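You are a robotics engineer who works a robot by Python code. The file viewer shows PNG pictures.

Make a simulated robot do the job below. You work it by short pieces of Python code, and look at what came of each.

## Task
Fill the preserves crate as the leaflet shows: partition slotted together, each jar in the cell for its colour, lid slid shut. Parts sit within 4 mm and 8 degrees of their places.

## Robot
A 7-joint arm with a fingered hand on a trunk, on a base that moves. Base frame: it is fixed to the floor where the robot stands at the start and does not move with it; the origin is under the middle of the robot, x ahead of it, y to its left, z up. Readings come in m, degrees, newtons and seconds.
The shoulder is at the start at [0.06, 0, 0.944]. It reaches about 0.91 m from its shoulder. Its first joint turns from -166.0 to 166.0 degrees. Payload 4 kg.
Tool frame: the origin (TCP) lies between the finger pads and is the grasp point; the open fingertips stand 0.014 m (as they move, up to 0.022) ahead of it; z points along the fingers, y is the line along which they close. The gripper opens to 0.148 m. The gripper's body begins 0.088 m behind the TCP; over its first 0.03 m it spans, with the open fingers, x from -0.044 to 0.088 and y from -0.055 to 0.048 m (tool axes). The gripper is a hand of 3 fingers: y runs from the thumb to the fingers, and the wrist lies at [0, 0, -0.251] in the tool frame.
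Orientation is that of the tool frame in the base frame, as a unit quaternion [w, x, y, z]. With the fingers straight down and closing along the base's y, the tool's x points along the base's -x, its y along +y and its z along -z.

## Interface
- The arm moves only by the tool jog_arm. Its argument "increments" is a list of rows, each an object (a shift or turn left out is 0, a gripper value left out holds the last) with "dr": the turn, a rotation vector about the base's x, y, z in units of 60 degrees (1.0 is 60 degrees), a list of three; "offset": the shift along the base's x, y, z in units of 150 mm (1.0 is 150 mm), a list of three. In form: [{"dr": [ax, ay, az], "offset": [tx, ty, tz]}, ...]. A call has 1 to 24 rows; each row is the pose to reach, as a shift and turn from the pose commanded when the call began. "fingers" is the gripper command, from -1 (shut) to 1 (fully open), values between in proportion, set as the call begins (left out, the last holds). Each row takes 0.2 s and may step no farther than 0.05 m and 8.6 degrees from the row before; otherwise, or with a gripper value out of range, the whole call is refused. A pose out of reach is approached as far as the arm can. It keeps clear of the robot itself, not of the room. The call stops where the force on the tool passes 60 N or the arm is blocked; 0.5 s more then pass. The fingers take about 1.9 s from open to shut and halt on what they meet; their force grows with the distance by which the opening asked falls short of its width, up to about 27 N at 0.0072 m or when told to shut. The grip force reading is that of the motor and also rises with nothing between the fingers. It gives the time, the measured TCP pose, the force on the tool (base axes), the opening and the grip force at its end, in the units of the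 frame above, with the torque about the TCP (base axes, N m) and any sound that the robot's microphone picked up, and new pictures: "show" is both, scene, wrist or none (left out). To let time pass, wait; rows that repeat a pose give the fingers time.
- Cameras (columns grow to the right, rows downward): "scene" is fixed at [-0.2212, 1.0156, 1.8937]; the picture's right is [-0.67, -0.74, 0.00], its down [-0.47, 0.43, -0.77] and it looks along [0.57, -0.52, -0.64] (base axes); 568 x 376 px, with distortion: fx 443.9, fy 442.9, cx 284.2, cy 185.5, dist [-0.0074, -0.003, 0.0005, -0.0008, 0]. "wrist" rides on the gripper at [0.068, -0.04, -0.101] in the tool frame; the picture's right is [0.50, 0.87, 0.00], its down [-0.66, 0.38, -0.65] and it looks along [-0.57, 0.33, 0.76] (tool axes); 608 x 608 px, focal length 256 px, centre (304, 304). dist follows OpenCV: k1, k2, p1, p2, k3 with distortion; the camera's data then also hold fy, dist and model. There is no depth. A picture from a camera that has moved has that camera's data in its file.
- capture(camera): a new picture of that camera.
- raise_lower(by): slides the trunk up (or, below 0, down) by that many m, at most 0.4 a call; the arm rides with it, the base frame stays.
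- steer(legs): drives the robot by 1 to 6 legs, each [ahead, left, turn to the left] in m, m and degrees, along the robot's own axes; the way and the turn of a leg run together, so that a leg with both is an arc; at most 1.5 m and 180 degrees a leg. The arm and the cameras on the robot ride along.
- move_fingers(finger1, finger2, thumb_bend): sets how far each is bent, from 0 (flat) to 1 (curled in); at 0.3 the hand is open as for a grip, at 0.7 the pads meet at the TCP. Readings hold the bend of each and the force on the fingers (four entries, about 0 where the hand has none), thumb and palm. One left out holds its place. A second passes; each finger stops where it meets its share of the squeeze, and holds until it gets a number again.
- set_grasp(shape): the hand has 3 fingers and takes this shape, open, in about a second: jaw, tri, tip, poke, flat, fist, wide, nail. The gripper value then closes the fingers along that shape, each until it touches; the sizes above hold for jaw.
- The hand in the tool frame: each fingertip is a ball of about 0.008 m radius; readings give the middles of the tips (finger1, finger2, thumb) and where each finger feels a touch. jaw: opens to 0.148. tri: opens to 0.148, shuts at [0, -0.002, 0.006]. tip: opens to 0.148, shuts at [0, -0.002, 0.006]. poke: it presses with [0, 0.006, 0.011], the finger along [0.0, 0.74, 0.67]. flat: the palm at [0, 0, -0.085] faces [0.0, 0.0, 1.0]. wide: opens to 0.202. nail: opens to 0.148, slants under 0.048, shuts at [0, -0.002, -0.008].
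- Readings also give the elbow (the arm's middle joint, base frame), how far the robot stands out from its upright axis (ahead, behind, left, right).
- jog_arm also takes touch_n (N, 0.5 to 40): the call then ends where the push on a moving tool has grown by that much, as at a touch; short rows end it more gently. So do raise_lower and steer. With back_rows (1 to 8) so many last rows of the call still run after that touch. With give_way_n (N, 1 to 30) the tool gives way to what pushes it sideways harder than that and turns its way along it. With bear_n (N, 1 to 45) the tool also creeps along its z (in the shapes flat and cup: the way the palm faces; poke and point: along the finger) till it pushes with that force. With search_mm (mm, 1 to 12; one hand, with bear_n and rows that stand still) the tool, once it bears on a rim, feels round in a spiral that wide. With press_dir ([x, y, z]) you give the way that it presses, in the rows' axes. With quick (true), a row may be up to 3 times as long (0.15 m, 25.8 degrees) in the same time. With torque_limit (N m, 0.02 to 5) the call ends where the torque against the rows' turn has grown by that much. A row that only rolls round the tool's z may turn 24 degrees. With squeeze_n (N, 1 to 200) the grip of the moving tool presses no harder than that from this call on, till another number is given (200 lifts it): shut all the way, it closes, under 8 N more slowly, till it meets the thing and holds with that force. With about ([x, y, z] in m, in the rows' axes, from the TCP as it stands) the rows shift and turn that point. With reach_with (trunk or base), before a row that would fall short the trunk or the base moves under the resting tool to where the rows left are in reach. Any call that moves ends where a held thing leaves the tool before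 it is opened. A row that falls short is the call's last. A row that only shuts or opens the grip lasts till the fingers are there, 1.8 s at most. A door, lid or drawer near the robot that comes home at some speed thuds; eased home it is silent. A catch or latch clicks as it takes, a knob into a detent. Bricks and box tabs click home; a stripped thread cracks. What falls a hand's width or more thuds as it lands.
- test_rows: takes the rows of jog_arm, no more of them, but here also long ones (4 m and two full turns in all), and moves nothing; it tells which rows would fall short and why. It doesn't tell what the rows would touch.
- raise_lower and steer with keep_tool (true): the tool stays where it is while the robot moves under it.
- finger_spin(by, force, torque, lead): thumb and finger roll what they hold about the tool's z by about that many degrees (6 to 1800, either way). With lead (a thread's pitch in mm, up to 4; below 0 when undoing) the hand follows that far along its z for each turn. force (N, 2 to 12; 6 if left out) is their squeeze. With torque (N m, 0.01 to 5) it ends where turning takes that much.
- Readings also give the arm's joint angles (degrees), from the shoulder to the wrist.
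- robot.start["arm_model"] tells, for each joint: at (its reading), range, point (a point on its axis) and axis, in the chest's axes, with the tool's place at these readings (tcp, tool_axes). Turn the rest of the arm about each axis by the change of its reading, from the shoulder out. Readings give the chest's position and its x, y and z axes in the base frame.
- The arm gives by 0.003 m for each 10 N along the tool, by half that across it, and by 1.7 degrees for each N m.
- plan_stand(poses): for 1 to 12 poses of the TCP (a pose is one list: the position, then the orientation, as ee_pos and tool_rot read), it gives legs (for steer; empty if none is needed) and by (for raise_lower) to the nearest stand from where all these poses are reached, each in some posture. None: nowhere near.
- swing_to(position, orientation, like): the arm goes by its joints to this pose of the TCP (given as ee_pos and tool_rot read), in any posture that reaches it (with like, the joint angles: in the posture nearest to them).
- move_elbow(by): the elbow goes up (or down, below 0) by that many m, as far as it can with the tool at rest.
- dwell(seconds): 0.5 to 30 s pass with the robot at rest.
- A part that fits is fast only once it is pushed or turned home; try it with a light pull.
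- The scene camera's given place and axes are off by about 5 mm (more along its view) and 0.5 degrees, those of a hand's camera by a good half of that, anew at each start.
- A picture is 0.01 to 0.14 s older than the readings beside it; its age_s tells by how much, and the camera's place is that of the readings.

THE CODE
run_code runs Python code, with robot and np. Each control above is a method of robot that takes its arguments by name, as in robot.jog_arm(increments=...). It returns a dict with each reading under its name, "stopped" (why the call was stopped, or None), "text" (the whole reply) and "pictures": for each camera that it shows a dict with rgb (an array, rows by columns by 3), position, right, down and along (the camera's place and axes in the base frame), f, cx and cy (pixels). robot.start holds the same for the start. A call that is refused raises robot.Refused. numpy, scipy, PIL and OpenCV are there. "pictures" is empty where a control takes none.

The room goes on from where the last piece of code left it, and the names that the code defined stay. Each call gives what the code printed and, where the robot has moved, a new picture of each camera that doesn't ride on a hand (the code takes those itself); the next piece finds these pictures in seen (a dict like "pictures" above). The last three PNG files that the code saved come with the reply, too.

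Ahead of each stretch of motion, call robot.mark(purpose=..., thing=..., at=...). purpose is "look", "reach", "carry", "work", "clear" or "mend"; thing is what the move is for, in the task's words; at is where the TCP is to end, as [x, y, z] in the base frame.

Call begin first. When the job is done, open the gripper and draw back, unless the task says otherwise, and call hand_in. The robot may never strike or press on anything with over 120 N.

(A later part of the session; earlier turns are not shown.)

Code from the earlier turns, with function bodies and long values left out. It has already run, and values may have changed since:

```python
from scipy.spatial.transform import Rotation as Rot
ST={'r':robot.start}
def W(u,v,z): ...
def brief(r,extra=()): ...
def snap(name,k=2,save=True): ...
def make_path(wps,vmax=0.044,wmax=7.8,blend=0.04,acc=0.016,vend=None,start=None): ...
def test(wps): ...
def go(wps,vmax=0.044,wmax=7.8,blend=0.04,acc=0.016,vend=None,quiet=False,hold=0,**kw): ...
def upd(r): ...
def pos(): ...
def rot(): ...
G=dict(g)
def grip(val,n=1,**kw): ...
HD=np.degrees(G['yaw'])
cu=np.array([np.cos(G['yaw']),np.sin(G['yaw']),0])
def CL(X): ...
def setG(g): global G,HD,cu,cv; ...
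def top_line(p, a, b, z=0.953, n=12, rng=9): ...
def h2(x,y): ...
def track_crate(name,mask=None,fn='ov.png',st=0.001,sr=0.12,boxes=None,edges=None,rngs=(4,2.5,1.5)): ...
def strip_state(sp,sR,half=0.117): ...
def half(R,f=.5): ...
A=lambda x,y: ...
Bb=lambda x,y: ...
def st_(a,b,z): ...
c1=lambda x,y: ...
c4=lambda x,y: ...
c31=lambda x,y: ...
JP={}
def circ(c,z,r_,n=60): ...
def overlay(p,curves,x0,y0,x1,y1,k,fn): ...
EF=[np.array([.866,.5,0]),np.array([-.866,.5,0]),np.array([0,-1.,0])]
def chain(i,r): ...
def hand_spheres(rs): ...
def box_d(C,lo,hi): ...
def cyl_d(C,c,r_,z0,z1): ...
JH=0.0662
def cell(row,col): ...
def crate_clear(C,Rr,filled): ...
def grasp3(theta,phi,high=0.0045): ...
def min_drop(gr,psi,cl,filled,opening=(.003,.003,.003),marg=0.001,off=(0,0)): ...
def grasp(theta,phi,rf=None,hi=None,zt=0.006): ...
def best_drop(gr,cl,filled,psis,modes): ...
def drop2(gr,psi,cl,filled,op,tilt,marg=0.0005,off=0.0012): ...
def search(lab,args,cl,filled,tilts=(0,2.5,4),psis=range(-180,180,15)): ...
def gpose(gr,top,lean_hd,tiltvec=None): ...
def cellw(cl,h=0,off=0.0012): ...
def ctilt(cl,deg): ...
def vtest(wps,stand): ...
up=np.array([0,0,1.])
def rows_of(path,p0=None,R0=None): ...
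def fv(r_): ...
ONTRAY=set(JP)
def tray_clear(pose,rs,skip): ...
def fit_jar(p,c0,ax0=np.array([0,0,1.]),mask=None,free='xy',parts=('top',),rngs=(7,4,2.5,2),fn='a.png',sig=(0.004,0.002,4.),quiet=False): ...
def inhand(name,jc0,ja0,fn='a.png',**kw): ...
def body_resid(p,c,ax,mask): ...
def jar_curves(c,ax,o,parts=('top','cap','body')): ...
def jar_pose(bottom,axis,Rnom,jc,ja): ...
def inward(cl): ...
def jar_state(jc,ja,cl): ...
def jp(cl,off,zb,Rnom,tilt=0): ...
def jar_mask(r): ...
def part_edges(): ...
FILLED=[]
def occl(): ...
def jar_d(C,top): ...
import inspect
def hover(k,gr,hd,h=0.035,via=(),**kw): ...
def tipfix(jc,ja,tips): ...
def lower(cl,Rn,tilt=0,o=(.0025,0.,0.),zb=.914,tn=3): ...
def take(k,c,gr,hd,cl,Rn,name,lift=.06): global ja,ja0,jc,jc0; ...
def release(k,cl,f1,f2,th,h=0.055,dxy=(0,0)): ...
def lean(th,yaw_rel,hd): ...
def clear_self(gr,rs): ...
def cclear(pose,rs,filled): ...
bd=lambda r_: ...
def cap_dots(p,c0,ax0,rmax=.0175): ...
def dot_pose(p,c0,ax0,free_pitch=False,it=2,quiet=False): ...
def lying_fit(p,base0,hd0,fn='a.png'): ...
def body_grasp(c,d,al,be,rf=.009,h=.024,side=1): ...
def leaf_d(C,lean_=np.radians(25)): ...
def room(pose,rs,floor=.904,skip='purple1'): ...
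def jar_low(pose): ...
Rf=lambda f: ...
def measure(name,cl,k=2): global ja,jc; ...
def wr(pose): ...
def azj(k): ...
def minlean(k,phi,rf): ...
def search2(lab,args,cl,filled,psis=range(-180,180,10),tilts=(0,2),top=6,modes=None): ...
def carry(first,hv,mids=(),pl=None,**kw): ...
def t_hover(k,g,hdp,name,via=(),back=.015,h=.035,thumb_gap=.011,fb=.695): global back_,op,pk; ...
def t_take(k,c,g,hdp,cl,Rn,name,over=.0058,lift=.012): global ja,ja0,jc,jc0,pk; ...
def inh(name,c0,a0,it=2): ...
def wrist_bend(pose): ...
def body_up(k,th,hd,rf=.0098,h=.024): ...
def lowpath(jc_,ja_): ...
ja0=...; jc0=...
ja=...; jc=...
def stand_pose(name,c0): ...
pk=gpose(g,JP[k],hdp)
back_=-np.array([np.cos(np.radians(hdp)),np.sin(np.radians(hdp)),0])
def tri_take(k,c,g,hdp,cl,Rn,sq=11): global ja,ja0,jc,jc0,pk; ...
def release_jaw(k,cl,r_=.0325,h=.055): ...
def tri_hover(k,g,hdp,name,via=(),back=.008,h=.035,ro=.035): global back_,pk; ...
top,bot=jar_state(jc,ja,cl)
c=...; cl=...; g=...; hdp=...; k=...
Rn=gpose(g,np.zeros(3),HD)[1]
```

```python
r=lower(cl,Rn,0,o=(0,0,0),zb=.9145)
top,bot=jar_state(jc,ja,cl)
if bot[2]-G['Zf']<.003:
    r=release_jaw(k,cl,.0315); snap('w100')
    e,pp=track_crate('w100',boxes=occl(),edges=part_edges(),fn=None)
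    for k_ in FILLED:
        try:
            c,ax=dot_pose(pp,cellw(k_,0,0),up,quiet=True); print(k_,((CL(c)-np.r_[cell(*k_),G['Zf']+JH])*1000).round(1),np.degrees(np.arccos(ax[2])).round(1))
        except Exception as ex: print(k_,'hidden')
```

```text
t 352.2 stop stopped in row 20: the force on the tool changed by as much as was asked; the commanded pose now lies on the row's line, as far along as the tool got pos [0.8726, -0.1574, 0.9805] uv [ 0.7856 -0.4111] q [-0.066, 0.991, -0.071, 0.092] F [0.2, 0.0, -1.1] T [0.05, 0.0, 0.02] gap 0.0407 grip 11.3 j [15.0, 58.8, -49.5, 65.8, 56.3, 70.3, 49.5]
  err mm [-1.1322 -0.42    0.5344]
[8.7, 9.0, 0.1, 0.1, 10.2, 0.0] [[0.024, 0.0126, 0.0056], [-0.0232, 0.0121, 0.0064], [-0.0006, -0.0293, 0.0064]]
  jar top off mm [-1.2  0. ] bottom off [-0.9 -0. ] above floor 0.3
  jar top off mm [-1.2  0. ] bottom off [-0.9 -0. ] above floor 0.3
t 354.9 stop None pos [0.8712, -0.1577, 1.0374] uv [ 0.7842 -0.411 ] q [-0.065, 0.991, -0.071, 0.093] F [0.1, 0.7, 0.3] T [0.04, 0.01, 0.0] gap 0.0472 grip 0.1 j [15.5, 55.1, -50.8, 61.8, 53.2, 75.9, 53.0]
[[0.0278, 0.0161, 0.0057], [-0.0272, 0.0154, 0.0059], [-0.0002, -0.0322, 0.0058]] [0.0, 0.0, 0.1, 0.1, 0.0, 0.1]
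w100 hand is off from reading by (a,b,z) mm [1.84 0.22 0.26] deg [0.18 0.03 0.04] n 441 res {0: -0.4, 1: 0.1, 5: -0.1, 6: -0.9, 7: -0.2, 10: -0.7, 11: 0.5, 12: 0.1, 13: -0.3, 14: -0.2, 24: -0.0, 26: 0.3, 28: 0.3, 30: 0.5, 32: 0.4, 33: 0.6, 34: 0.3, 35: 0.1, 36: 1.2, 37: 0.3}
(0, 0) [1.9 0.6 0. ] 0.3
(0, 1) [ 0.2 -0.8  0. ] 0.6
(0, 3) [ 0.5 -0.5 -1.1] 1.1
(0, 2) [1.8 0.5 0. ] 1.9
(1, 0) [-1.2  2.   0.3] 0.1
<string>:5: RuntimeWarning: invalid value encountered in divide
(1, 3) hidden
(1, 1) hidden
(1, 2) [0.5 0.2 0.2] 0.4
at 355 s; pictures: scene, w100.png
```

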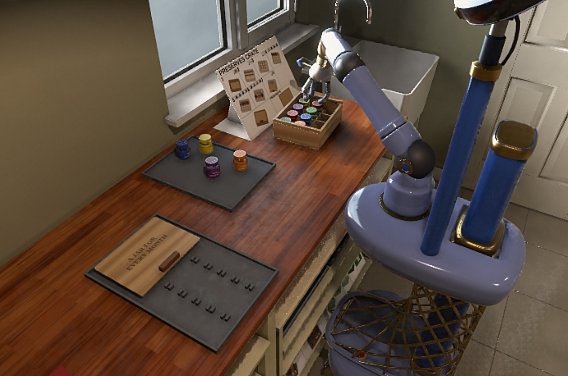

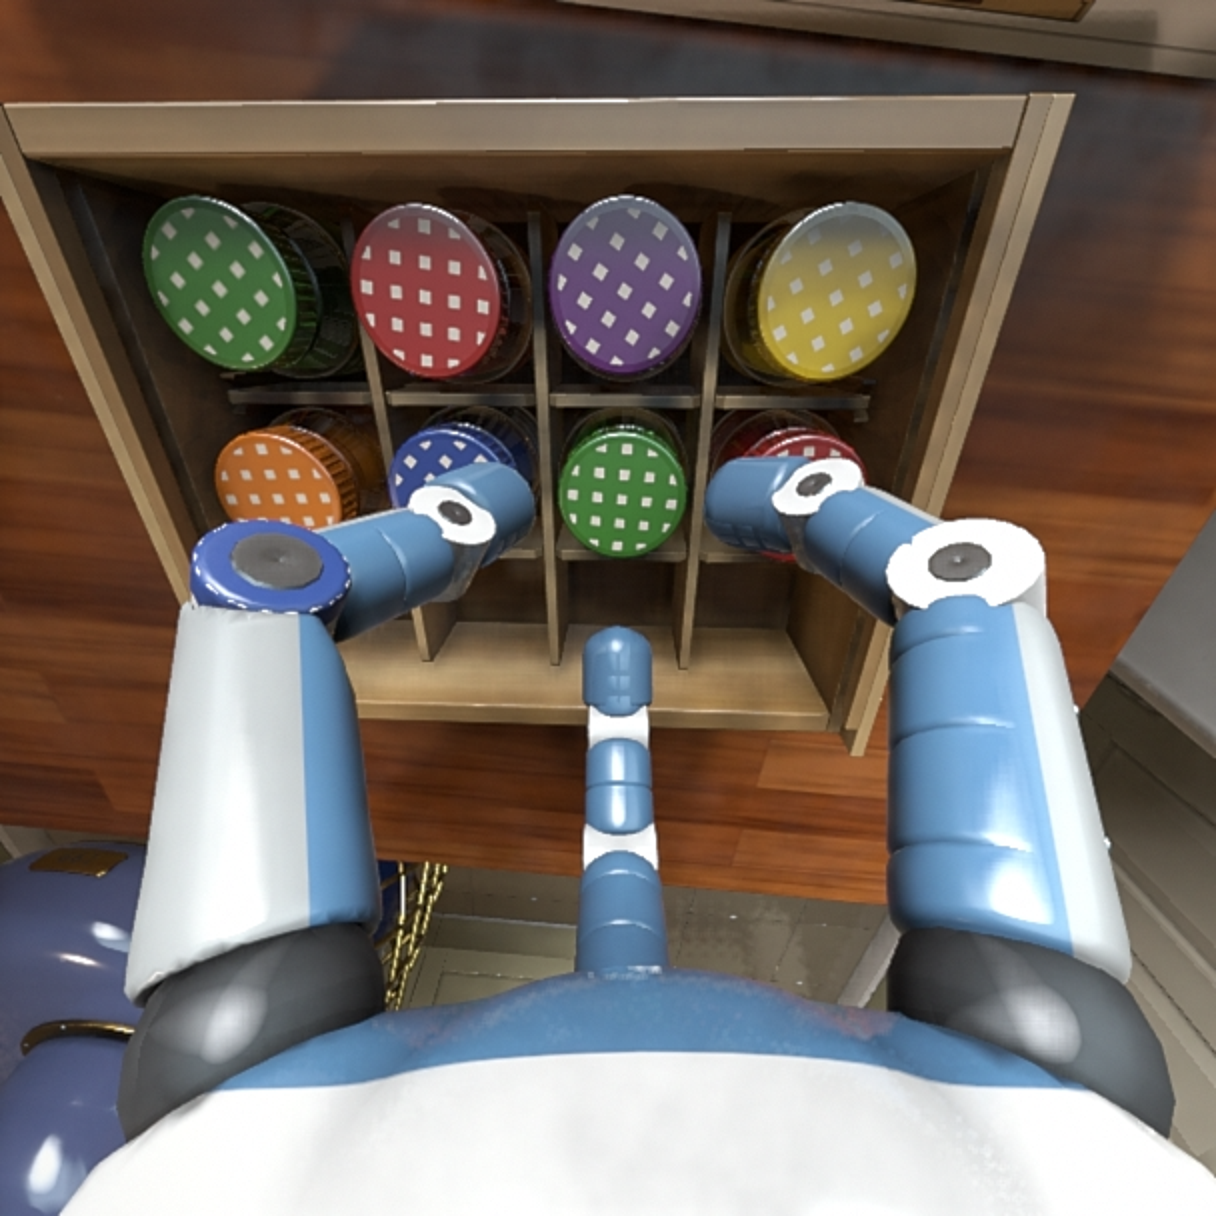

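```python
M=list(FILLED)
def s3(lab,th,phi,cl,filled,rf=None,tilts=(0,2.5),step=10,top=5,hi=None):
    gr=grasp(th,phi,rf,hi); o=[]
    modes=[(0,0,.004)] if rf else [(.004,0,0),(0,.004,0),(0,0,.004)]
    for tl in tilts:
        for ps in range(-180,180,step):
            if wr(gpose(gr,cellw(cl,.09),HD+ps))>.66: continue
            d0=drop2(gr,ps,cl,filled,(.001,.001,.001),tl,off=.0005)
            o.append((round(d0*1000),ps,tl))
    o.sort(key=lambda a:(a[0],a[2],abs(a[1]))); s_=[]
    for a in o:
        if a[1] not in [b[1] for b in s_]: s_.append(a)
    print(lab,th,phi,cl,len(filled)-8,s_[:top])
for th in (5,10,15,20):
    for phi in (150,-150,180,0): s3('corner L',th,phi,(2,0),M)
for th in (5,10,15,20):
    for phi in (150,-150,180,0): s3('corner R',th,phi,(2,3),M)
```

```text
corner L 5 150 (2, 0) 0 [(6, 80, 2.5), (12, 90, 2.5), (14, -150, 2.5), (15, 100, 2.5), (15, -160, 2.5)]
corner L 5 -150 (2, 0) 0 [(11, 20, 2.5), (12, 150, 2.5), (13, 140, 2.5), (16, 30, 2.5), (16, -90, 2.5)]
corner L 5 180 (2, 0) 0 [(9, 50, 2.5), (13, -180, 2.5), (14, 60, 2.5), (14, 170, 2.5), (16, -60, 2.5)]
corner L 5 0 (2, 0) 0 [(12, 110, 2.5), (12, 120, 2.5), (13, -130, 2.5), (14, 130, 2.5), (15, -120, 2.5)]
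corner L 10 150 (2, 0) 0 [(5, 80, 2.5), (11, 90, 2.5), (12, 100, 2.5), (14, 70, 2.5), (14, -160, 2.5)]
corner L 10 -150 (2, 0) 0 [(11, 140, 2.5), (11, 150, 2.5), (13, 20, 2.5), (18, 30, 2.5), (18, -90, 2.5)]
corner L 10 180 (2, 0) 0 [(10, 50, 2.5), (13, 170, 2.5), (15, 60, 2.5), (16, 70, 2.5), (18, -180, 2.5)]
corner L 10 0 (2, 0) 0 [(6, 110, 2.5), (11, 120, 2.5), (12, 130, 2.5), (16, -130, 2.5), (18, 100, 2.5)]
corner L 15 150 (2, 0) 0 [(6, 70, 2.5), (6, 80, 2.5), (11, 90, 2.5), (12, 100, 2.5), (16, -160, 2.5)]
corner L 15 -150 (2, 0) 0 [(12, 150, 2.5), (14, 140, 0), (17, 20, 2.5), (18, 130, 2.5), (22, 30, 2.5)]
corner L 15 180 (2, 0) 0 [(12, 50, 2.5), (17, 60, 2.5), (17, 170, 2.5), (19, 70, 2.5), (19, 80, 2.5)]
corner L 15 0 (2, 0) 0 [(8, 110, 2.5), (11, 120, 2.5), (12, 130, 2.5), (15, 100, 2.5), (19, -130, 2.5)]
corner L 20 150 (2, 0) 0 [(6, 70, 2.5), (6, 80, 2.5), (11, 90, 2.5), (12, 100, 2.5), (15, 110, 2.5)]
corner L 20 -150 (2, 0) 0 [(15, 150, 2.5), (17, 140, 0), (21, 20, 2.5), (22, 130, 2.5), (24, 120, 2.5)]
corner L 20 180 (2, 0) 0 [(15, 50, 2.5), (19, 60, 2.5), (20, 170, 0), (21, 70, 2.5), (21, 80, 2.5)]
corner L 20 0 (2, 0) 0 [(10, 110, 2.5), (11, 120, 2.5), (12, 130, 2.5), (13, 100, 2.5), (23, 90, 2.5)]
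corner R 5 150 (2, 3) 0 [(12, -80, 2.5), (12, -90, 2.5), (14, -100, 2.5), (16, 30, 2.5), (18, 20, 2.5)]
corner R 5 -150 (2, 3) 0 [(12, -150, 2.5), (13, -140, 2.5), (14, -160, 2.5), (16, -30, 2.5), (18, -40, 2.5)]
corner R 5 180 (2, 3) 0 [(12, -110, 2.5), (12, -120, 2.5), (14, -130, 2.5), (16, 0, 2.5), (18, -10, 2.5)]
corner R 5 0 (2, 3) 0 [(9, -50, 2.5), (14, -60, 2.5), (14, -170, 2.5), (16, 60, 2.5), (16, -70, 2.5)]
corner R 10 150 (2, 3) 0 [(7, -80, 2.5), (11, -90, 2.5), (12, -100, 2.5), (16, -110, 2.5), (18, 30, 2.5)]
corner R 10 -150 (2, 3) 0 [(9, -140, 2.5), (10, -150, 2.5), (18, -30, 2.5), (19, -130, 2.5), (20, -40, 2.5)]
corner R 10 180 (2, 3) 0 [(6, -110, 2.5), (11, -120, 2.5), (12, -130, 2.5), (18, -100, 2.5), (19, 0, 2.5)]
corner R 10 0 (2, 3) 0 [(10, -50, 2.5), (15, -60, 2.5), (16, -70, 2.5), (20, 60, 2.5), (20, -80, 2.5)]
corner R 15 150 (2, 3) 0 [(7, -80, 2.5), (11, -90, 2.5), (12, -100, 2.5), (13, -110, 2.5), (16, -70, 2.5)]
corner R 15 -150 (2, 3) 0 [(12, -140, 2.5), (18, -130, 2.5), (22, -30, 2.5), (23, -40, 2.5), (24, -50, 2.5)]
corner R 15 180 (2, 3) 0 [(8, -110, 2.5), (11, -120, 2.5), (12, -130, 2.5), (15, -100, 2.5), (23, 0, 2.5)]
corner R 15 0 (2, 3) 0 [(12, -50, 2.5), (17, -60, 2.5), (19, -70, 2.5), (19, -80, 2.5), (23, -40, 2.5)]
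corner R 20 150 (2, 3) 0 [(7, -80, 2.5), (11, -90, 2.5), (12, -100, 2.5), (13, -70, 2.5), (13, -110, 2.5)]
corner R 20 -150 (2, 3) 0 [(14, -140, 0), (19, -130, 2.5), (24, -120, 2.5), (25, -30, 2.5), (25, -110, 2.5)]
corner R 20 180 (2, 3) 0 [(10, -110, 2.5), (11, -120, 2.5), (12, -130, 2.5), (13, -100, 2.5), (23, -90, 2.5)]
corner R 20 0 (2, 3) 0 [(15, -50, 2.5), (19, -60, 2.5), (21, -70, 2.5), (21, -80, 2.5), (24, -90, 2.5)]
at 355 s; pictures: none, as the robot has not moved
```

```python
for F_ in ([],[(2,0)],[(2,0),(2,3)]):
    s3('yellow tri',25,150,(2,1),M+F_); s3('yellow tri',21,150,(2,1),M+F_); s3('yellow T',26,180,(2,1),M+F_,rf=.0098,hi=.004); s3('yellow Tm',26,0,(2,1),M+F_,rf=.0098,hi=.004)
for th in (0,5,10):
    for phi in (150,-150): s3('orange last',th,phi,(2,2),M+[(2,0),(2,1),(2,3)])
for th in (5,10):
    s3('inner near',th,150,(2,1),M+[(2,0)])
```

```text
yellow tri 25 150 (2, 1) 0 [(7, -70, 2.5), (7, 70, 2.5), (9, -80, 2.5), (9, 80, 2.5), (12, -90, 2.5)]
yellow tri 21 150 (2, 1) 0 [(4, -70, 2.5), (6, 70, 0), (7, 80, 2.5), (8, -80, 2.5), (12, -150, 0)]
yellow T 26 180 (2, 1) 0 [(0, -160, 0), (0, -170, 0), (0, 170, 0), (0, 30, 2.5), (1, -180, 0)]
yellow Tm 26 0 (2, 1) 0 [(0, -170, 0), (0, -30, 2.5), (5, -20, 2.5), (6, -40, 2.5), (7, -160, 0)]
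yellow tri 25 150 (2, 1) 1 [(7, 70, 2.5), (9, 80, 2.5), (12, 90, 2.5), (13, 100, 2.5), (13, 110, 2.5)]
yellow tri 21 150 (2, 1) 1 [(6, 70, 0), (7, 80, 2.5), (12, -150, 0), (12, 150, 0), (12, 90, 2.5)]
yellow T 26 180 (2, 1) 1 [(0, 170, 0), (0, 30, 2.5), (1, -180, 0), (5, 20, 2.5), (6, 40, 2.5)]
yellow Tm 26 0 (2, 1) 1 [(2, -170, 0), (7, -160, 0), (12, -150, 0), (12, -10, 2.5), (14, -50, 0)]
yellow tri 25 150 (2, 1) 2 [(7, 70, 2.5), (9, 80, 2.5), (12, 90, 2.5), (13, 100, 2.5), (13, 110, 2.5)]
yellow tri 21 150 (2, 1) 2 [(6, 70, 0), (7, 80, 2.5), (12, -150, 0), (12, 150, 0), (12, 90, 2.5)]
yellow T 26 180 (2, 1) 2 [(0, 170, 0), (0, 30, 2.5), (1, -180, 0), (5, 20, 2.5), (6, 40, 2.5)]
yellow Tm 26 0 (2, 1) 2 [(2, -170, 0), (7, -160, 0), (12, -150, 0), (12, -10, 2.5), (14, -50, 0)]
orange last 0 150 (2, 2) 3 [(4, -60, 0), (6, 70, 0), (6, 170, 0), (6, -50, 2.5), (6, -70, 2.5)]
orange last 0 -150 (2, 2) 3 [(4, -120, 0), (6, 10, 0), (6, 110, 0), (6, -110, 2.5), (6, -130, 2.5)]
orange last 5 150 (2, 2) 3 [(3, -60, 0), (5, 60, 0), (6, -70, 0), (6, 70, 0), (8, -50, 2.5)]
orange last 5 -150 (2, 2) 3 [(5, 0, 0), (6, -130, 0), (7, 10, 0), (7, -120, 0), (8, -10, 2.5)]
orange last 10 150 (2, 2) 3 [(5, -60, 2.5), (7, 60, 0), (9, -70, 0), (9, 70, 0), (9, -160, 0)]
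orange last 10 -150 (2, 2) 3 [(6, 0, 2.5), (7, 10, 2.5), (9, -130, 0), (9, 140, 0), (10, -120, 0)]
inner near 5 150 (2, 1) 1 [(3, -60, 0), (5, 60, 0), (5, 70, 0), (6, -70, 0), (7, 80, 2.5)]
inner near 10 150 (2, 1) 1 [(3, 70, 0), (5, -60, 2.5), (6, 80, 2.5), (7, 60, 0), (9, -70, 0)]
at 355 s; pictures: none, as the robot has not moved
```

```python
G2=dict(G); d_=-.0012*cu; G2['x']+=d_[0]; G2['y']+=d_[1]; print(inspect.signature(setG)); setG(G2)
k='purple2'; cl=(2,0); g=grasp(10,150,None,.0038); hdp=30
c=tri_hover(k,g,hdp,'w101',via=[(W(.82,-.2,1.055),.45)])
def best_place(cl,g,rs,psis,tilts=(0,1.5,2.5),offs=(0,.0007)):
    o=[]
    for ps in psis:
        Rn_=gpose(g,np.zeros(3),HD+ps)[1]
        for tl in tilts:
            for of in offs:
                last=.03
                for h in np.arange(.026,-.0001,-.001):
                    if min(cclear(jp(cl,of,G['Zf']+h,Rn_,tl),rs,FILLED))<.3: break
                    last=h
                o.append((round(last*1000),tl,of,ps))
    o.sort(); print(o[:10]); return o
```

```text
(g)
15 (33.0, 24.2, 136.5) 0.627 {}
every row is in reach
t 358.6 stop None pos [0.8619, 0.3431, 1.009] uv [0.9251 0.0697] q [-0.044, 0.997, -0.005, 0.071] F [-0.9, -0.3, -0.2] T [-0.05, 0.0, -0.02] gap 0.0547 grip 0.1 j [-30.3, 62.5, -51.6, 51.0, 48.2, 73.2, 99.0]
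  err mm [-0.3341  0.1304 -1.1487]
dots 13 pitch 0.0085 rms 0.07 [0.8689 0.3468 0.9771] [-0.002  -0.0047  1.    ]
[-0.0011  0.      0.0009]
at 359 s; pictures: scene, w101.png
```

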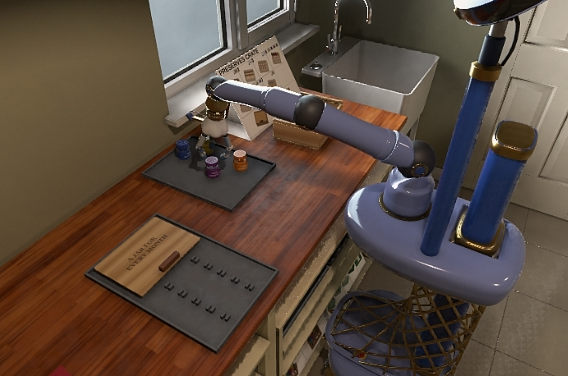

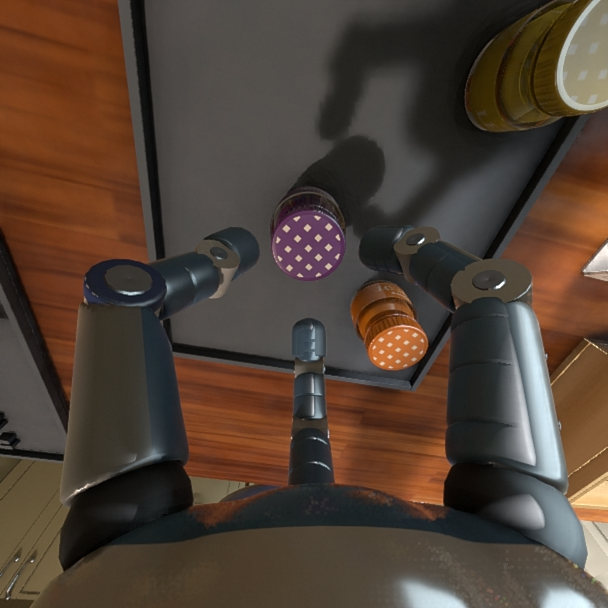

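```python
Rn=gpose(g,np.zeros(3),HD+78)[1]
if tri_take(k,c,g,hdp,cl,Rn):
    rs=[.0272,.027,.0272]
    o=best_place(cl,g,rs,range(68,90,3))
    _,TL,OF,ps=o[0]; Rn=gpose(g,np.zeros(3),HD+ps)[1]
    hv=jp(cl,0.003,1.008,Rn,TL); p0=pos(); R0=rot()
    r=carry([(p0+.008*back_+[0,0,.097],R0)],hv,pl=jp(cl,0,.914,Rn))
    if r and not r['stopped']: print(r['finger forces']); measure('w102',cl,1); o=best_place(cl,g,rs,range(68,90,2))
```

```text
t 359.8 stop None pos [0.8693, 0.3454, 0.977] uv [0.9328 0.0696] q [-0.045, 0.996, 0.0, 0.078] F [0.0, -0.5, 0.3] T [0.05, -0.04, -0.03] gap 0.0547 grip 0.0 j [-29.8, 65.3, -50.1, 51.0, 49.0, 69.5, 98.3]
  err mm [ 1.0375 -0.2271  0.5246]
t 361.4 stop None pos [0.8692, 0.3454, 0.9768] uv [0.9327 0.0697] q [-0.044, 0.996, 0.0, 0.077] F [-0.2, -0.7, -0.5] T [-0.01, 0.02, -0.01] gap 0.04 grip 11.2 j [-29.8, 65.3, -50.1, 50.9, 48.9, 69.6, 98.3]
[[0.0235, 0.0128, 0.0063], [-0.0228, 0.0135, 0.0062], [-0.0002, -0.0279, 0.0047]] [0.6, 0.6, 0.59] [9.9, 10.0, 0.0, 0.0, 9.2, 0.0]
dots 13 pitch 0.0085 rms 0.06 [ 0.0003 -0.0005 -0.0008] [ 0.1453 -0.0879 -0.9855]
   tips below top [ 4.8 11.5  3.1] radial [27.3 25.4 27.8]
[(3, 1.5, 0, 80), (3, 1.5, 0.0007, 80), (3, 2.5, 0, 83), (3, 2.5, 0.0007, 86), (4, 1.5, 0, 77), (4, 1.5, 0.0007, 83), (4, 2.5, 0, 86), (4, 2.5, 0.0007, 83), (4, 2.5, 0.0007, 89), (5, 1.5, 0, 83)]
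15 rows; base z [0.923, 0.947, 0.985, 1.009, 1.01, 1.011, 1.012, 1.013, 1.014, 1.015, 1.016, 1.017, 1.018, 1.016, 1.008] v [0.07, 0.07, 0.07, 0.05, 0.01, -0.02, -0.06, -0.1, -0.14, -0.17, -0.21, -0.25, -0.28, -0.3, -0.3]
every row is in reach
t 365.1 stop None pos [0.7807, -0.0688, 1.0728] uv [ 0.7244 -0.2991] q [-0.095, 0.806, 0.583, 0.027] F [-0.8, -0.1, -2.1] T [-0.03, 0.0, 0.0] gap 0.04 grip 11.3 j [8.1, 41.2, -42.5, 74.9, 34.2, 83.5, -17.0]
  err mm [-0.0933 -0.5393 -0.2802]
[9.4, 9.5, 0.0, 0.0, 8.6, 0.1]
dots 13 pitch 0.0085 rms 0.06 [ 0.0003 -0.0004 -0.0009] [ 0.1303 -0.0802 -0.9882]
   tips below top [ 4.9 10.9  3.3] radial [26.3 26.4 27.9]
w102 hand is off from reading by (a,b,z) mm [-1.07  1.38 -0.35] deg [-0.02  0.04  0.11] n 301 res {0: -0.2, 1: 0.2, 3: 0.0, 4: 0.1, 5: 0.1, 6: -0.0, 10: 0.1, 11: 1.3, 12: 0.3, 13: -0.6, 14: 0.2, 16: 0.3, 17: 0.1, 18: 0.0, 19: -0.0, 22: -0.6, 23: -0.4, 32: -0.1, 33: 0.2, 34: -0.2, 36: 0.6}
  jar top off mm [ 3.5 -3.9] bottom off [ 2.2 -0.9] above floor 92.7
[(3, 1.5, 0, 78), (3, 2.5, 0, 84), (3, 2.5, 0.0007, 86), (4, 1.5, 0, 80), (4, 1.5, 0.0007, 80), (4, 1.5, 0.0007, 82), (4, 2.5, 0, 82), (4, 2.5, 0, 86), (4, 2.5, 0.0007, 84), (4, 2.5, 0.0007, 88)]
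at 365 s; pictures: scene, w102.png, ov.png
```

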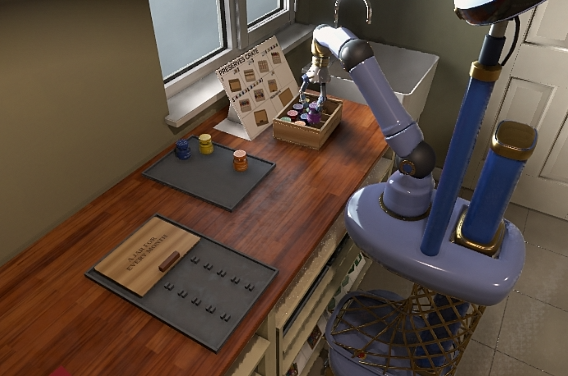

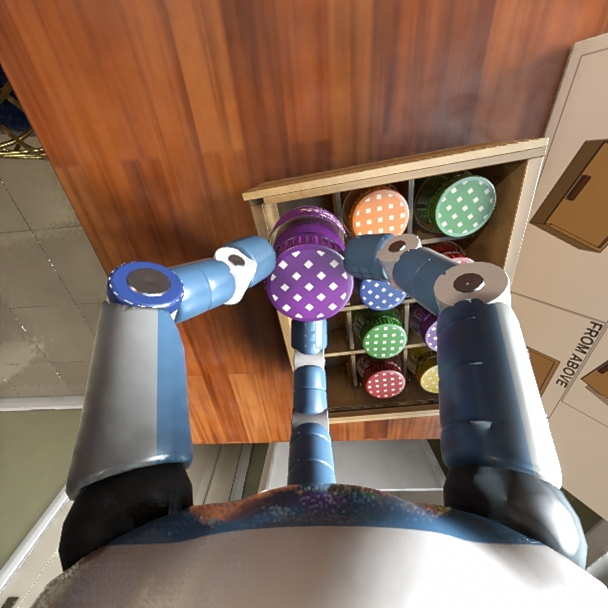

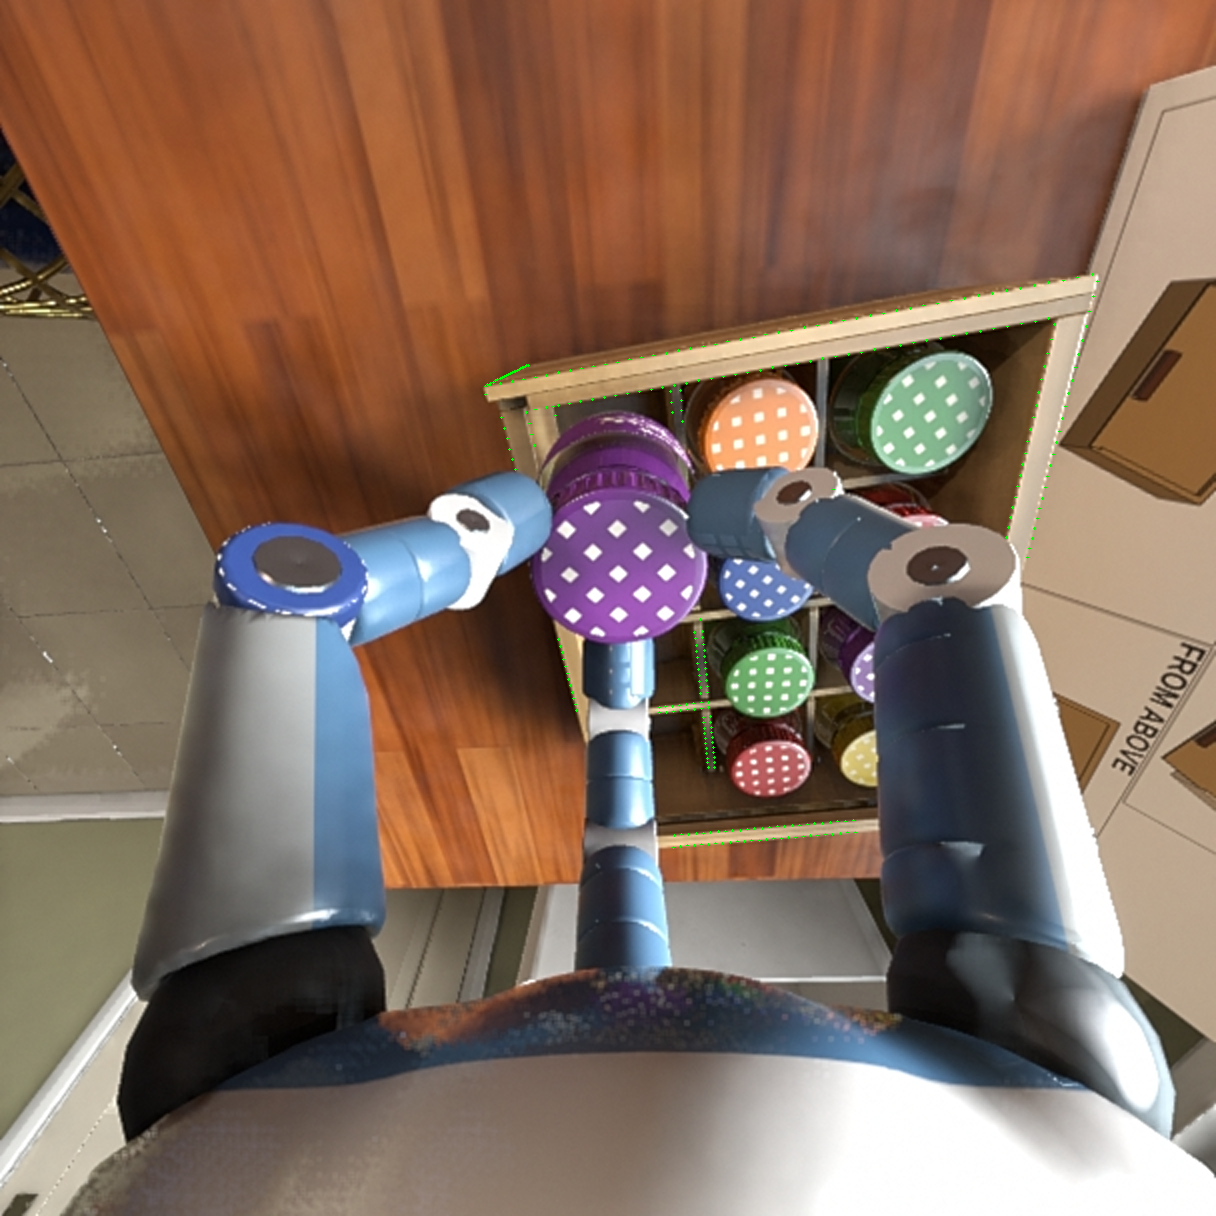

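```python
Rn=gpose(g,np.zeros(3),HD+81)[1]
r=lower(cl,Rn,2.0,o=(.003,0,0),zb=.9155)
snap('w103',k=1); jc_,ja_=inh('w103',jc,ja)
```

```text
t 369.5 stop None pos [0.7778, -0.0676, 0.9811] uv [ 0.722  -0.2971] q [-0.094, 0.806, 0.584, 0.018] F [-1.0, 0.6, -0.4] T [0.05, -0.05, 0.06] gap 0.04 grip 10.7 j [7.7, 47.4, -40.5, 81.9, 37.9, 72.5, -21.0]
  err mm [ 0.9161 -0.0208  1.0319]
[12.6, 9.8, 0.0, 0.0, 9.5, 0.1] [[0.0243, 0.0128, 0.006], [-0.0237, 0.0142, 0.0056], [-0.0002, -0.0275, 0.0049]]
  jar top off mm [ 3.2 -2.7] bottom off [ 0.9 -0.1] above floor 1.8
dots 13 pitch 0.0085 rms 0.05 [ 0.0005 -0.0005 -0.0008] [ 0.1296 -0.0825 -0.9881]
   tips below top [ 4.7 10.6  3.5] radial [27.7 27.  27.4]
at 370 s; pictures: scene, w103.png
```

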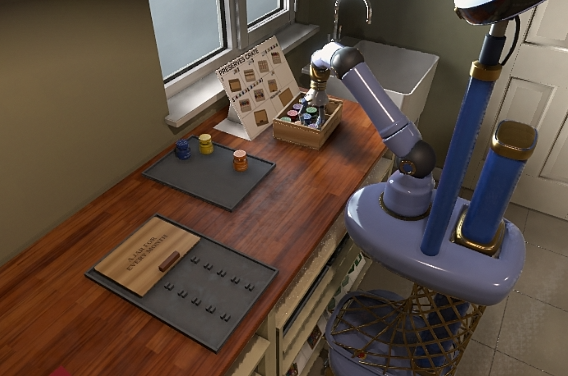

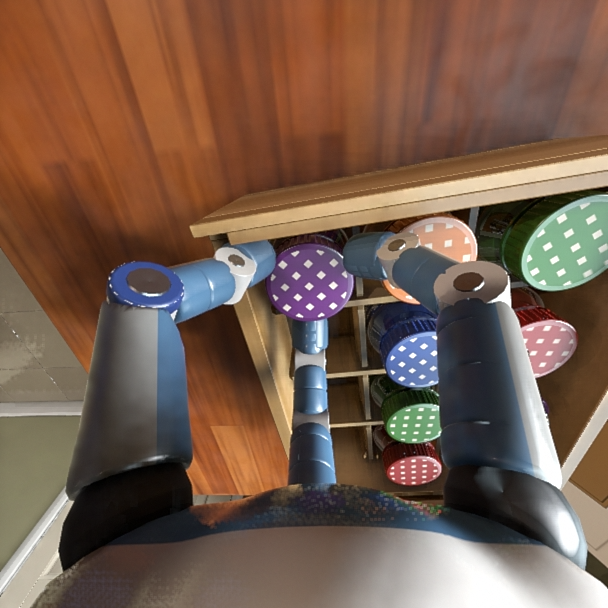

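```python
r=release('purple2',cl,.593,.555,.592); snap('w104',k=1)
if not r['stopped'] and max(r['finger forces'])<1:
    k='yellow1'; cl=(2,1); g=grasp(26,150,None,.0033); hdp=19
    print(g[2],np.array([g[0]+g[1].apply(EF[i]*g[2][i]+[0,0,.006]) for i in range(3)]),wr(gpose(g,JP[k],hdp)))
```

```text
[[0.023, 0.014, 0.0055], [-0.0299, 0.0179, 0.006], [-0.0003, -0.027, 0.0038]] [3.4, 0.0, 0.2, 0.1, 1.7, 0.1] [-1.0, 1.4, 1.5]
t 371.9 stop stopped in row 4: the held thing left the tool; the commanded pose is now the measured one pos [0.779, -0.0683, 0.9953] uv [ 0.7229 -0.2981] q [-0.094, 0.806, 0.584, 0.018] F [-0.4, 0.6, -0.4] T [0.0, 0.0, 0.0] gap 0.0339 grip 0.1 j [7.8, 46.2, -40.6, 81.1, 36.9, 74.0, -20.1]
  err mm [  0.0809  -0.2954 -41.1811]
[0.0, 0.0, 0.0, 0.1, 0.0, 0.0]
at 372 s; pictures: scene, w104.png
```

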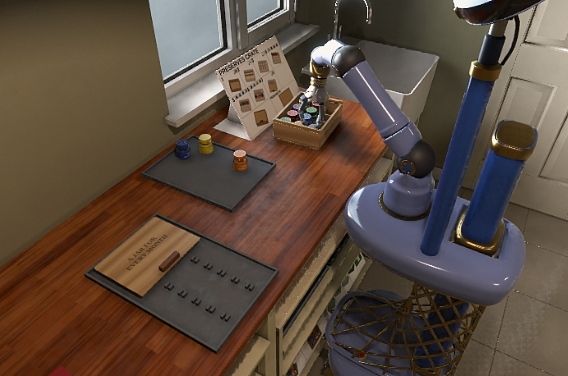

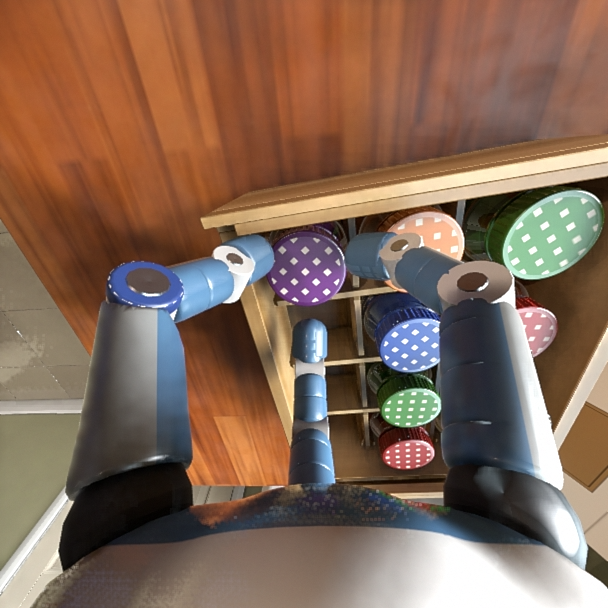

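```python
e,pp=track_crate('w104',boxes=occl(),edges=part_edges(),fn=None)
c,ax=dot_pose(pp,cellw((2,0),0,0),up,quiet=True); print(((CL(c)-np.r_[cell(2,0),G['Zf']+JH])*1000).round(1),np.degrees(np.arccos(ax[2])).round(1))
k='yellow1'; cl=(2,1); g=grasp(26,150,None,.0035); hdp=19
print(g[2],np.array([g[0]+g[1].apply(EF[i]*g[2][i]+[0,0,.006]) for i in range(3)]),wr(gpose(g,JP[k],hdp)))
p0=pos().copy()
robot.mark(purpose='clear',thing='purple jar',at=[float(a) for a in p0+[0,0,.04]])
r=go([(p0+[0,0,.04],None)],vmax=.025,acc=.01,vend=.02)
c=tri_hover(k,g,hdp,'w105',via=[(W(.80,-.2,1.06),.4)],back=.014,ro=.036)
```

```text
w104 hand is off from reading by (a,b,z) mm [ 0.04  0.5  -0.69] deg [0.02 0.   0.09] n 253 res {0: -0.2, 1: 0.3, 3: -0.1, 4: -0.2, 10: -0.3, 11: 0.2, 12: 0.4, 13: -1.0, 16: 0.3, 17: 0.2, 18: 0.1, 19: 0.2, 20: -0.1, 21: -0.0, 23: -0.2, 32: -0.3, 33: -0.0, 34: -0.3, 35: -0.0, 36: -0.7, 37: -0.3}
[ 1.  -0.3  0.2] 0.1
[np.float64(0.02898449575719484), np.float64(0.02898449575719484), np.float64(0.02898449575719484)] [[ 0.0115 -0.0251 -0.0035]
 [-0.0276 -0.     -0.0226]
 [ 0.0115  0.0251 -0.0035]] 0.6511157694038051
t 372.9 stop None pos [0.7765, -0.0685, 1.0371] uv [ 0.7205 -0.2976] q [-0.093, 0.806, 0.584, 0.018] F [0.7, 0.2, 0.8] T [-0.02, -0.01, 0.0] gap 0.0339 grip 0.1 j [7.6, 43.1, -41.5, 78.7, 34.6, 78.5, -18.1]
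  err mm [-1.5297  0.0208  1.0717]
14 (21.6, 21.0, 80.9) 0.651 {}
every row is in reach
t 376.2 stop None pos [0.9876, 0.2726, 1.0052] uv [ 1.0239 -0.0352] q [-0.093, 0.97, -0.094, 0.203] F [0.5, 0.0, -1.1] T [0.0, -0.03, -0.01] gap 0.0572 grip 0.1 j [-17.4, 68.9, -52.2, 41.2, 56.1, 59.2, 101.1]
  err mm [ 0.7848  0.7233 -1.1665]
dots 13 pitch 0.0085 rms 0.06 [1.0046 0.2797 0.9771] [ 0.0352 -0.012   0.9993]
[0.0007 0.0015 0.0009]
at 376 s; pictures: scene, w105.png
```

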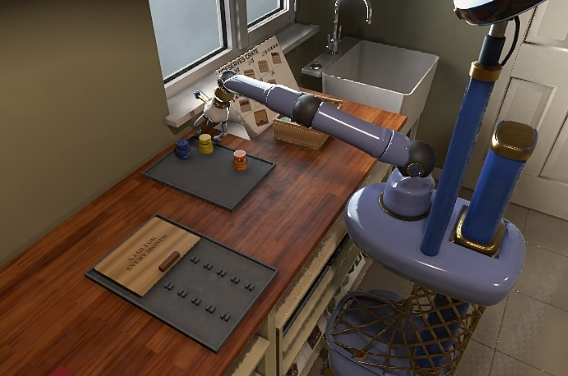

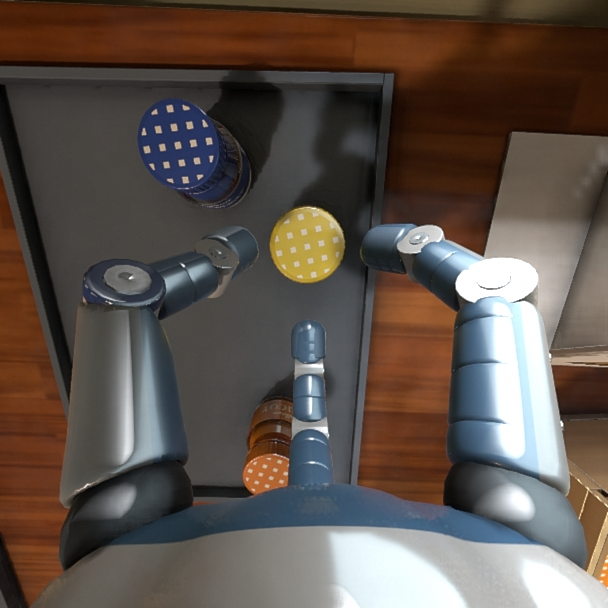

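```python
Rn=gpose(g,np.zeros(3),HD+70)[1]
if tri_take(k,c,g,hdp,cl,Rn):
    r=go([(pos()+[0,0,.012],None)],vmax=.01,acc=.005,vend=.008); print(r['fingertips'],r['finger forces'])
    snap('w106',k=1); jc,ja=inh('w106',jc,ja)
    rs=[float(np.array(t)@e) for t,e in zip(r['fingertips'],EF)]; print(rs)
    o=best_place(cl,g,rs,list(range(60,86,4))+[-60,-70,150,160,-150])
```

```text
t 377.5 stop None pos [1.002, 0.2779, 0.9727] uv [ 1.0393 -0.0345] q [-0.094, 0.97, -0.093, 0.203] F [-0.1, 0.0, -0.2] T [-0.01, 0.0, 0.0] gap 0.0572 grip 0.0 j [-13.7, 74.9, -51.3, 32.1, 55.9, 59.1, 104.8]
  err mm [ 1.1751 -0.0443  0.24  ]
t 379.5 stop None pos [1.0005, 0.2764, 0.9733] uv [ 1.0374 -0.0354] q [-0.092, 0.97, -0.092, 0.206] F [-1.5, -0.1, 2.0] T [-0.06, 0.12, -0.02] gap 0.0413 grip 10.8 j [-14.2, 74.3, -51.4, 33.4, 55.9, 58.6, 104.2]
[[0.0241, 0.0147, 0.0062], [-0.0225, 0.014, 0.0051], [-0.0003, -0.0281, 0.0053]] [0.59, 0.6, 0.59] [9.2, 9.6, 0.0, 0.0, 10.0, 0.0]
dots 13 pitch 0.0085 rms 0.08 [ 0.0032 -0.0012 -0.0028] [ 0.3435 -0.1945 -0.9188]
   tips below top [ 4.2 19.1  3.4] radial [27.5 24.3 28.1]
t 380.7 stop None pos [1.0016, 0.2777, 0.9833] uv [ 1.0388 -0.0345] q [-0.093, 0.969, -0.092, 0.208] F [0.7, -0.2, -2.8] T [-0.01, 0.01, -0.04] gap 0.0409 grip 11.2 j [-14.2, 73.5, -51.4, 33.1, 55.5, 59.3, 104.6]
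  err mm [ 0.7603  1.0621 -1.7914]
[[0.0236, 0.0142, 0.0048], [-0.0225, 0.014, 0.0051], [-0.0003, -0.0281, 0.0053]] [10.7, 7.8, 0.1, 0.0, 10.5, 0.1]
dots 13 pitch 0.0085 rms 0.07 [ 0.003  -0.0014 -0.0028] [ 0.3236 -0.1982 -0.9252]
   tips below top [ 3.4 18.6  3.2] radial [26.7 24.5 27.9]
[0.027537600000000002, 0.026484999999999998, 0.0281]
[(4, 0, 0.0007, 72), (4, 1.5, 0, 72), (4, 1.5, 0, 76), (4, 1.5, 0.0007, 76), (4, 2.5, 0, 80), (4, 2.5, 0.0007, 80), (4, 2.5, 0.0007, 84), (5, 1.5, 0.0007, 68), (5, 1.5, 0.0007, 72), (5, 1.5, 0.0007, 80)]
at 381 s; pictures: scene, w106.png
```

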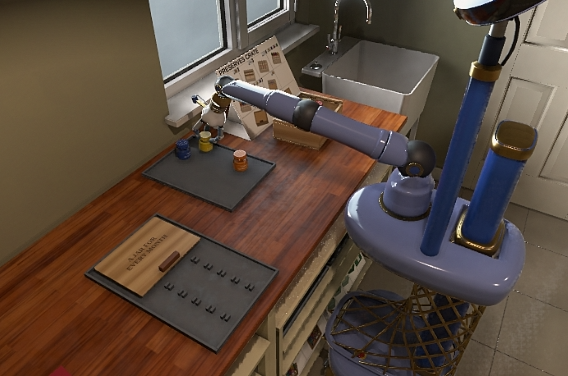

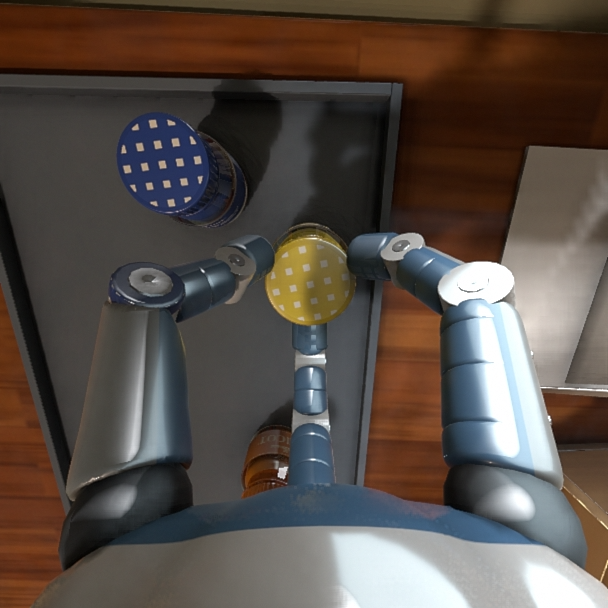

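```python
Rn=gpose(g,np.zeros(3),HD+74)[1]; TL=1.2
hv=jp(cl,0.003,1.008,Rn,TL); p0=pos(); R0=rot(); dR=(hv[1]*R0.inv()).as_rotvec()
r=carry([(p0+.025*back_+[0,0,.085],R0)],hv,mids=[(W(.90,-.11,1.078),Rot.from_rotvec(.35*dR)*R0)],pl=jp(cl,0,.914,Rn))
if r and not r['stopped']: print(r['finger forces']); measure('w107',cl,1); o=best_place(cl,g,rs,range(68,86,2))
```

```text
16 rows; base z [0.932, 0.955, 0.99, 1.009, 1.011, 1.013, 1.015, 1.016, 1.016, 1.017, 1.017, 1.017, 1.018, 1.018, 1.016, 1.008] v [-0.04, -0.04, -0.04, -0.05, -0.07, -0.09, -0.11, -0.14, -0.17, -0.21, -0.24, -0.28, -0.31, -0.34, -0.35, -0.35]
every row is in reach
t 384.2 stop None pos [0.8, -0.1237, 1.0702] uv [ 0.7264 -0.3573] q [-0.175, 0.828, 0.527, 0.074] F [0.5, 0.5, -2.1] T [0.01, 0.02, 0.0] gap 0.0418 grip 11.3 j [24.5, 51.1, -38.3, 57.5, 43.5, 96.5, -15.0]
  err mm [-0.5199 -1.5693  1.023 ]
[9.8, 7.5, 0.0, 0.1, 10.7, 0.1]
dots 13 pitch 0.0085 rms 0.06 [ 0.0031 -0.0018 -0.003 ] [ 0.312  -0.1919 -0.9305]
   tips below top [ 3.6 18.5  3.7] radial [27.2 24.3 27.6]
w107 hand is off from reading by (a,b,z) mm [-0.15  1.6  -0.04] deg [0.01 0.01 0.11] n 398 res {0: -0.4, 1: 0.3, 3: -0.1, 5: 0.1, 6: -0.1, 7: 0.0, 10: -0.1, 11: 0.2, 12: 0.2, 13: -0.8, 14: 0.3, 16: 0.1, 17: 0.3, 18: 0.1, 19: 0.3, 20: 0.2, 21: -0.2, 23: -0.3, 32: -0.2, 33: 0.1, 36: 0.1, 37: 0.2}
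  jar top off mm [3.  0.6] bottom off [1.7 1.4] above floor 94.6
[(4, 0, 0.0007, 70), (4, 0, 0.0007, 72), (4, 1.5, 0, 74), (4, 1.5, 0, 76), (4, 1.5, 0.0007, 78), (4, 2.5, 0, 80), (5, 0, 0, 70), (5, 1.5, 0, 68), (5, 1.5, 0, 70), (5, 1.5, 0, 72)]
at 384 s; pictures: scene, w107.png, ov.png
```

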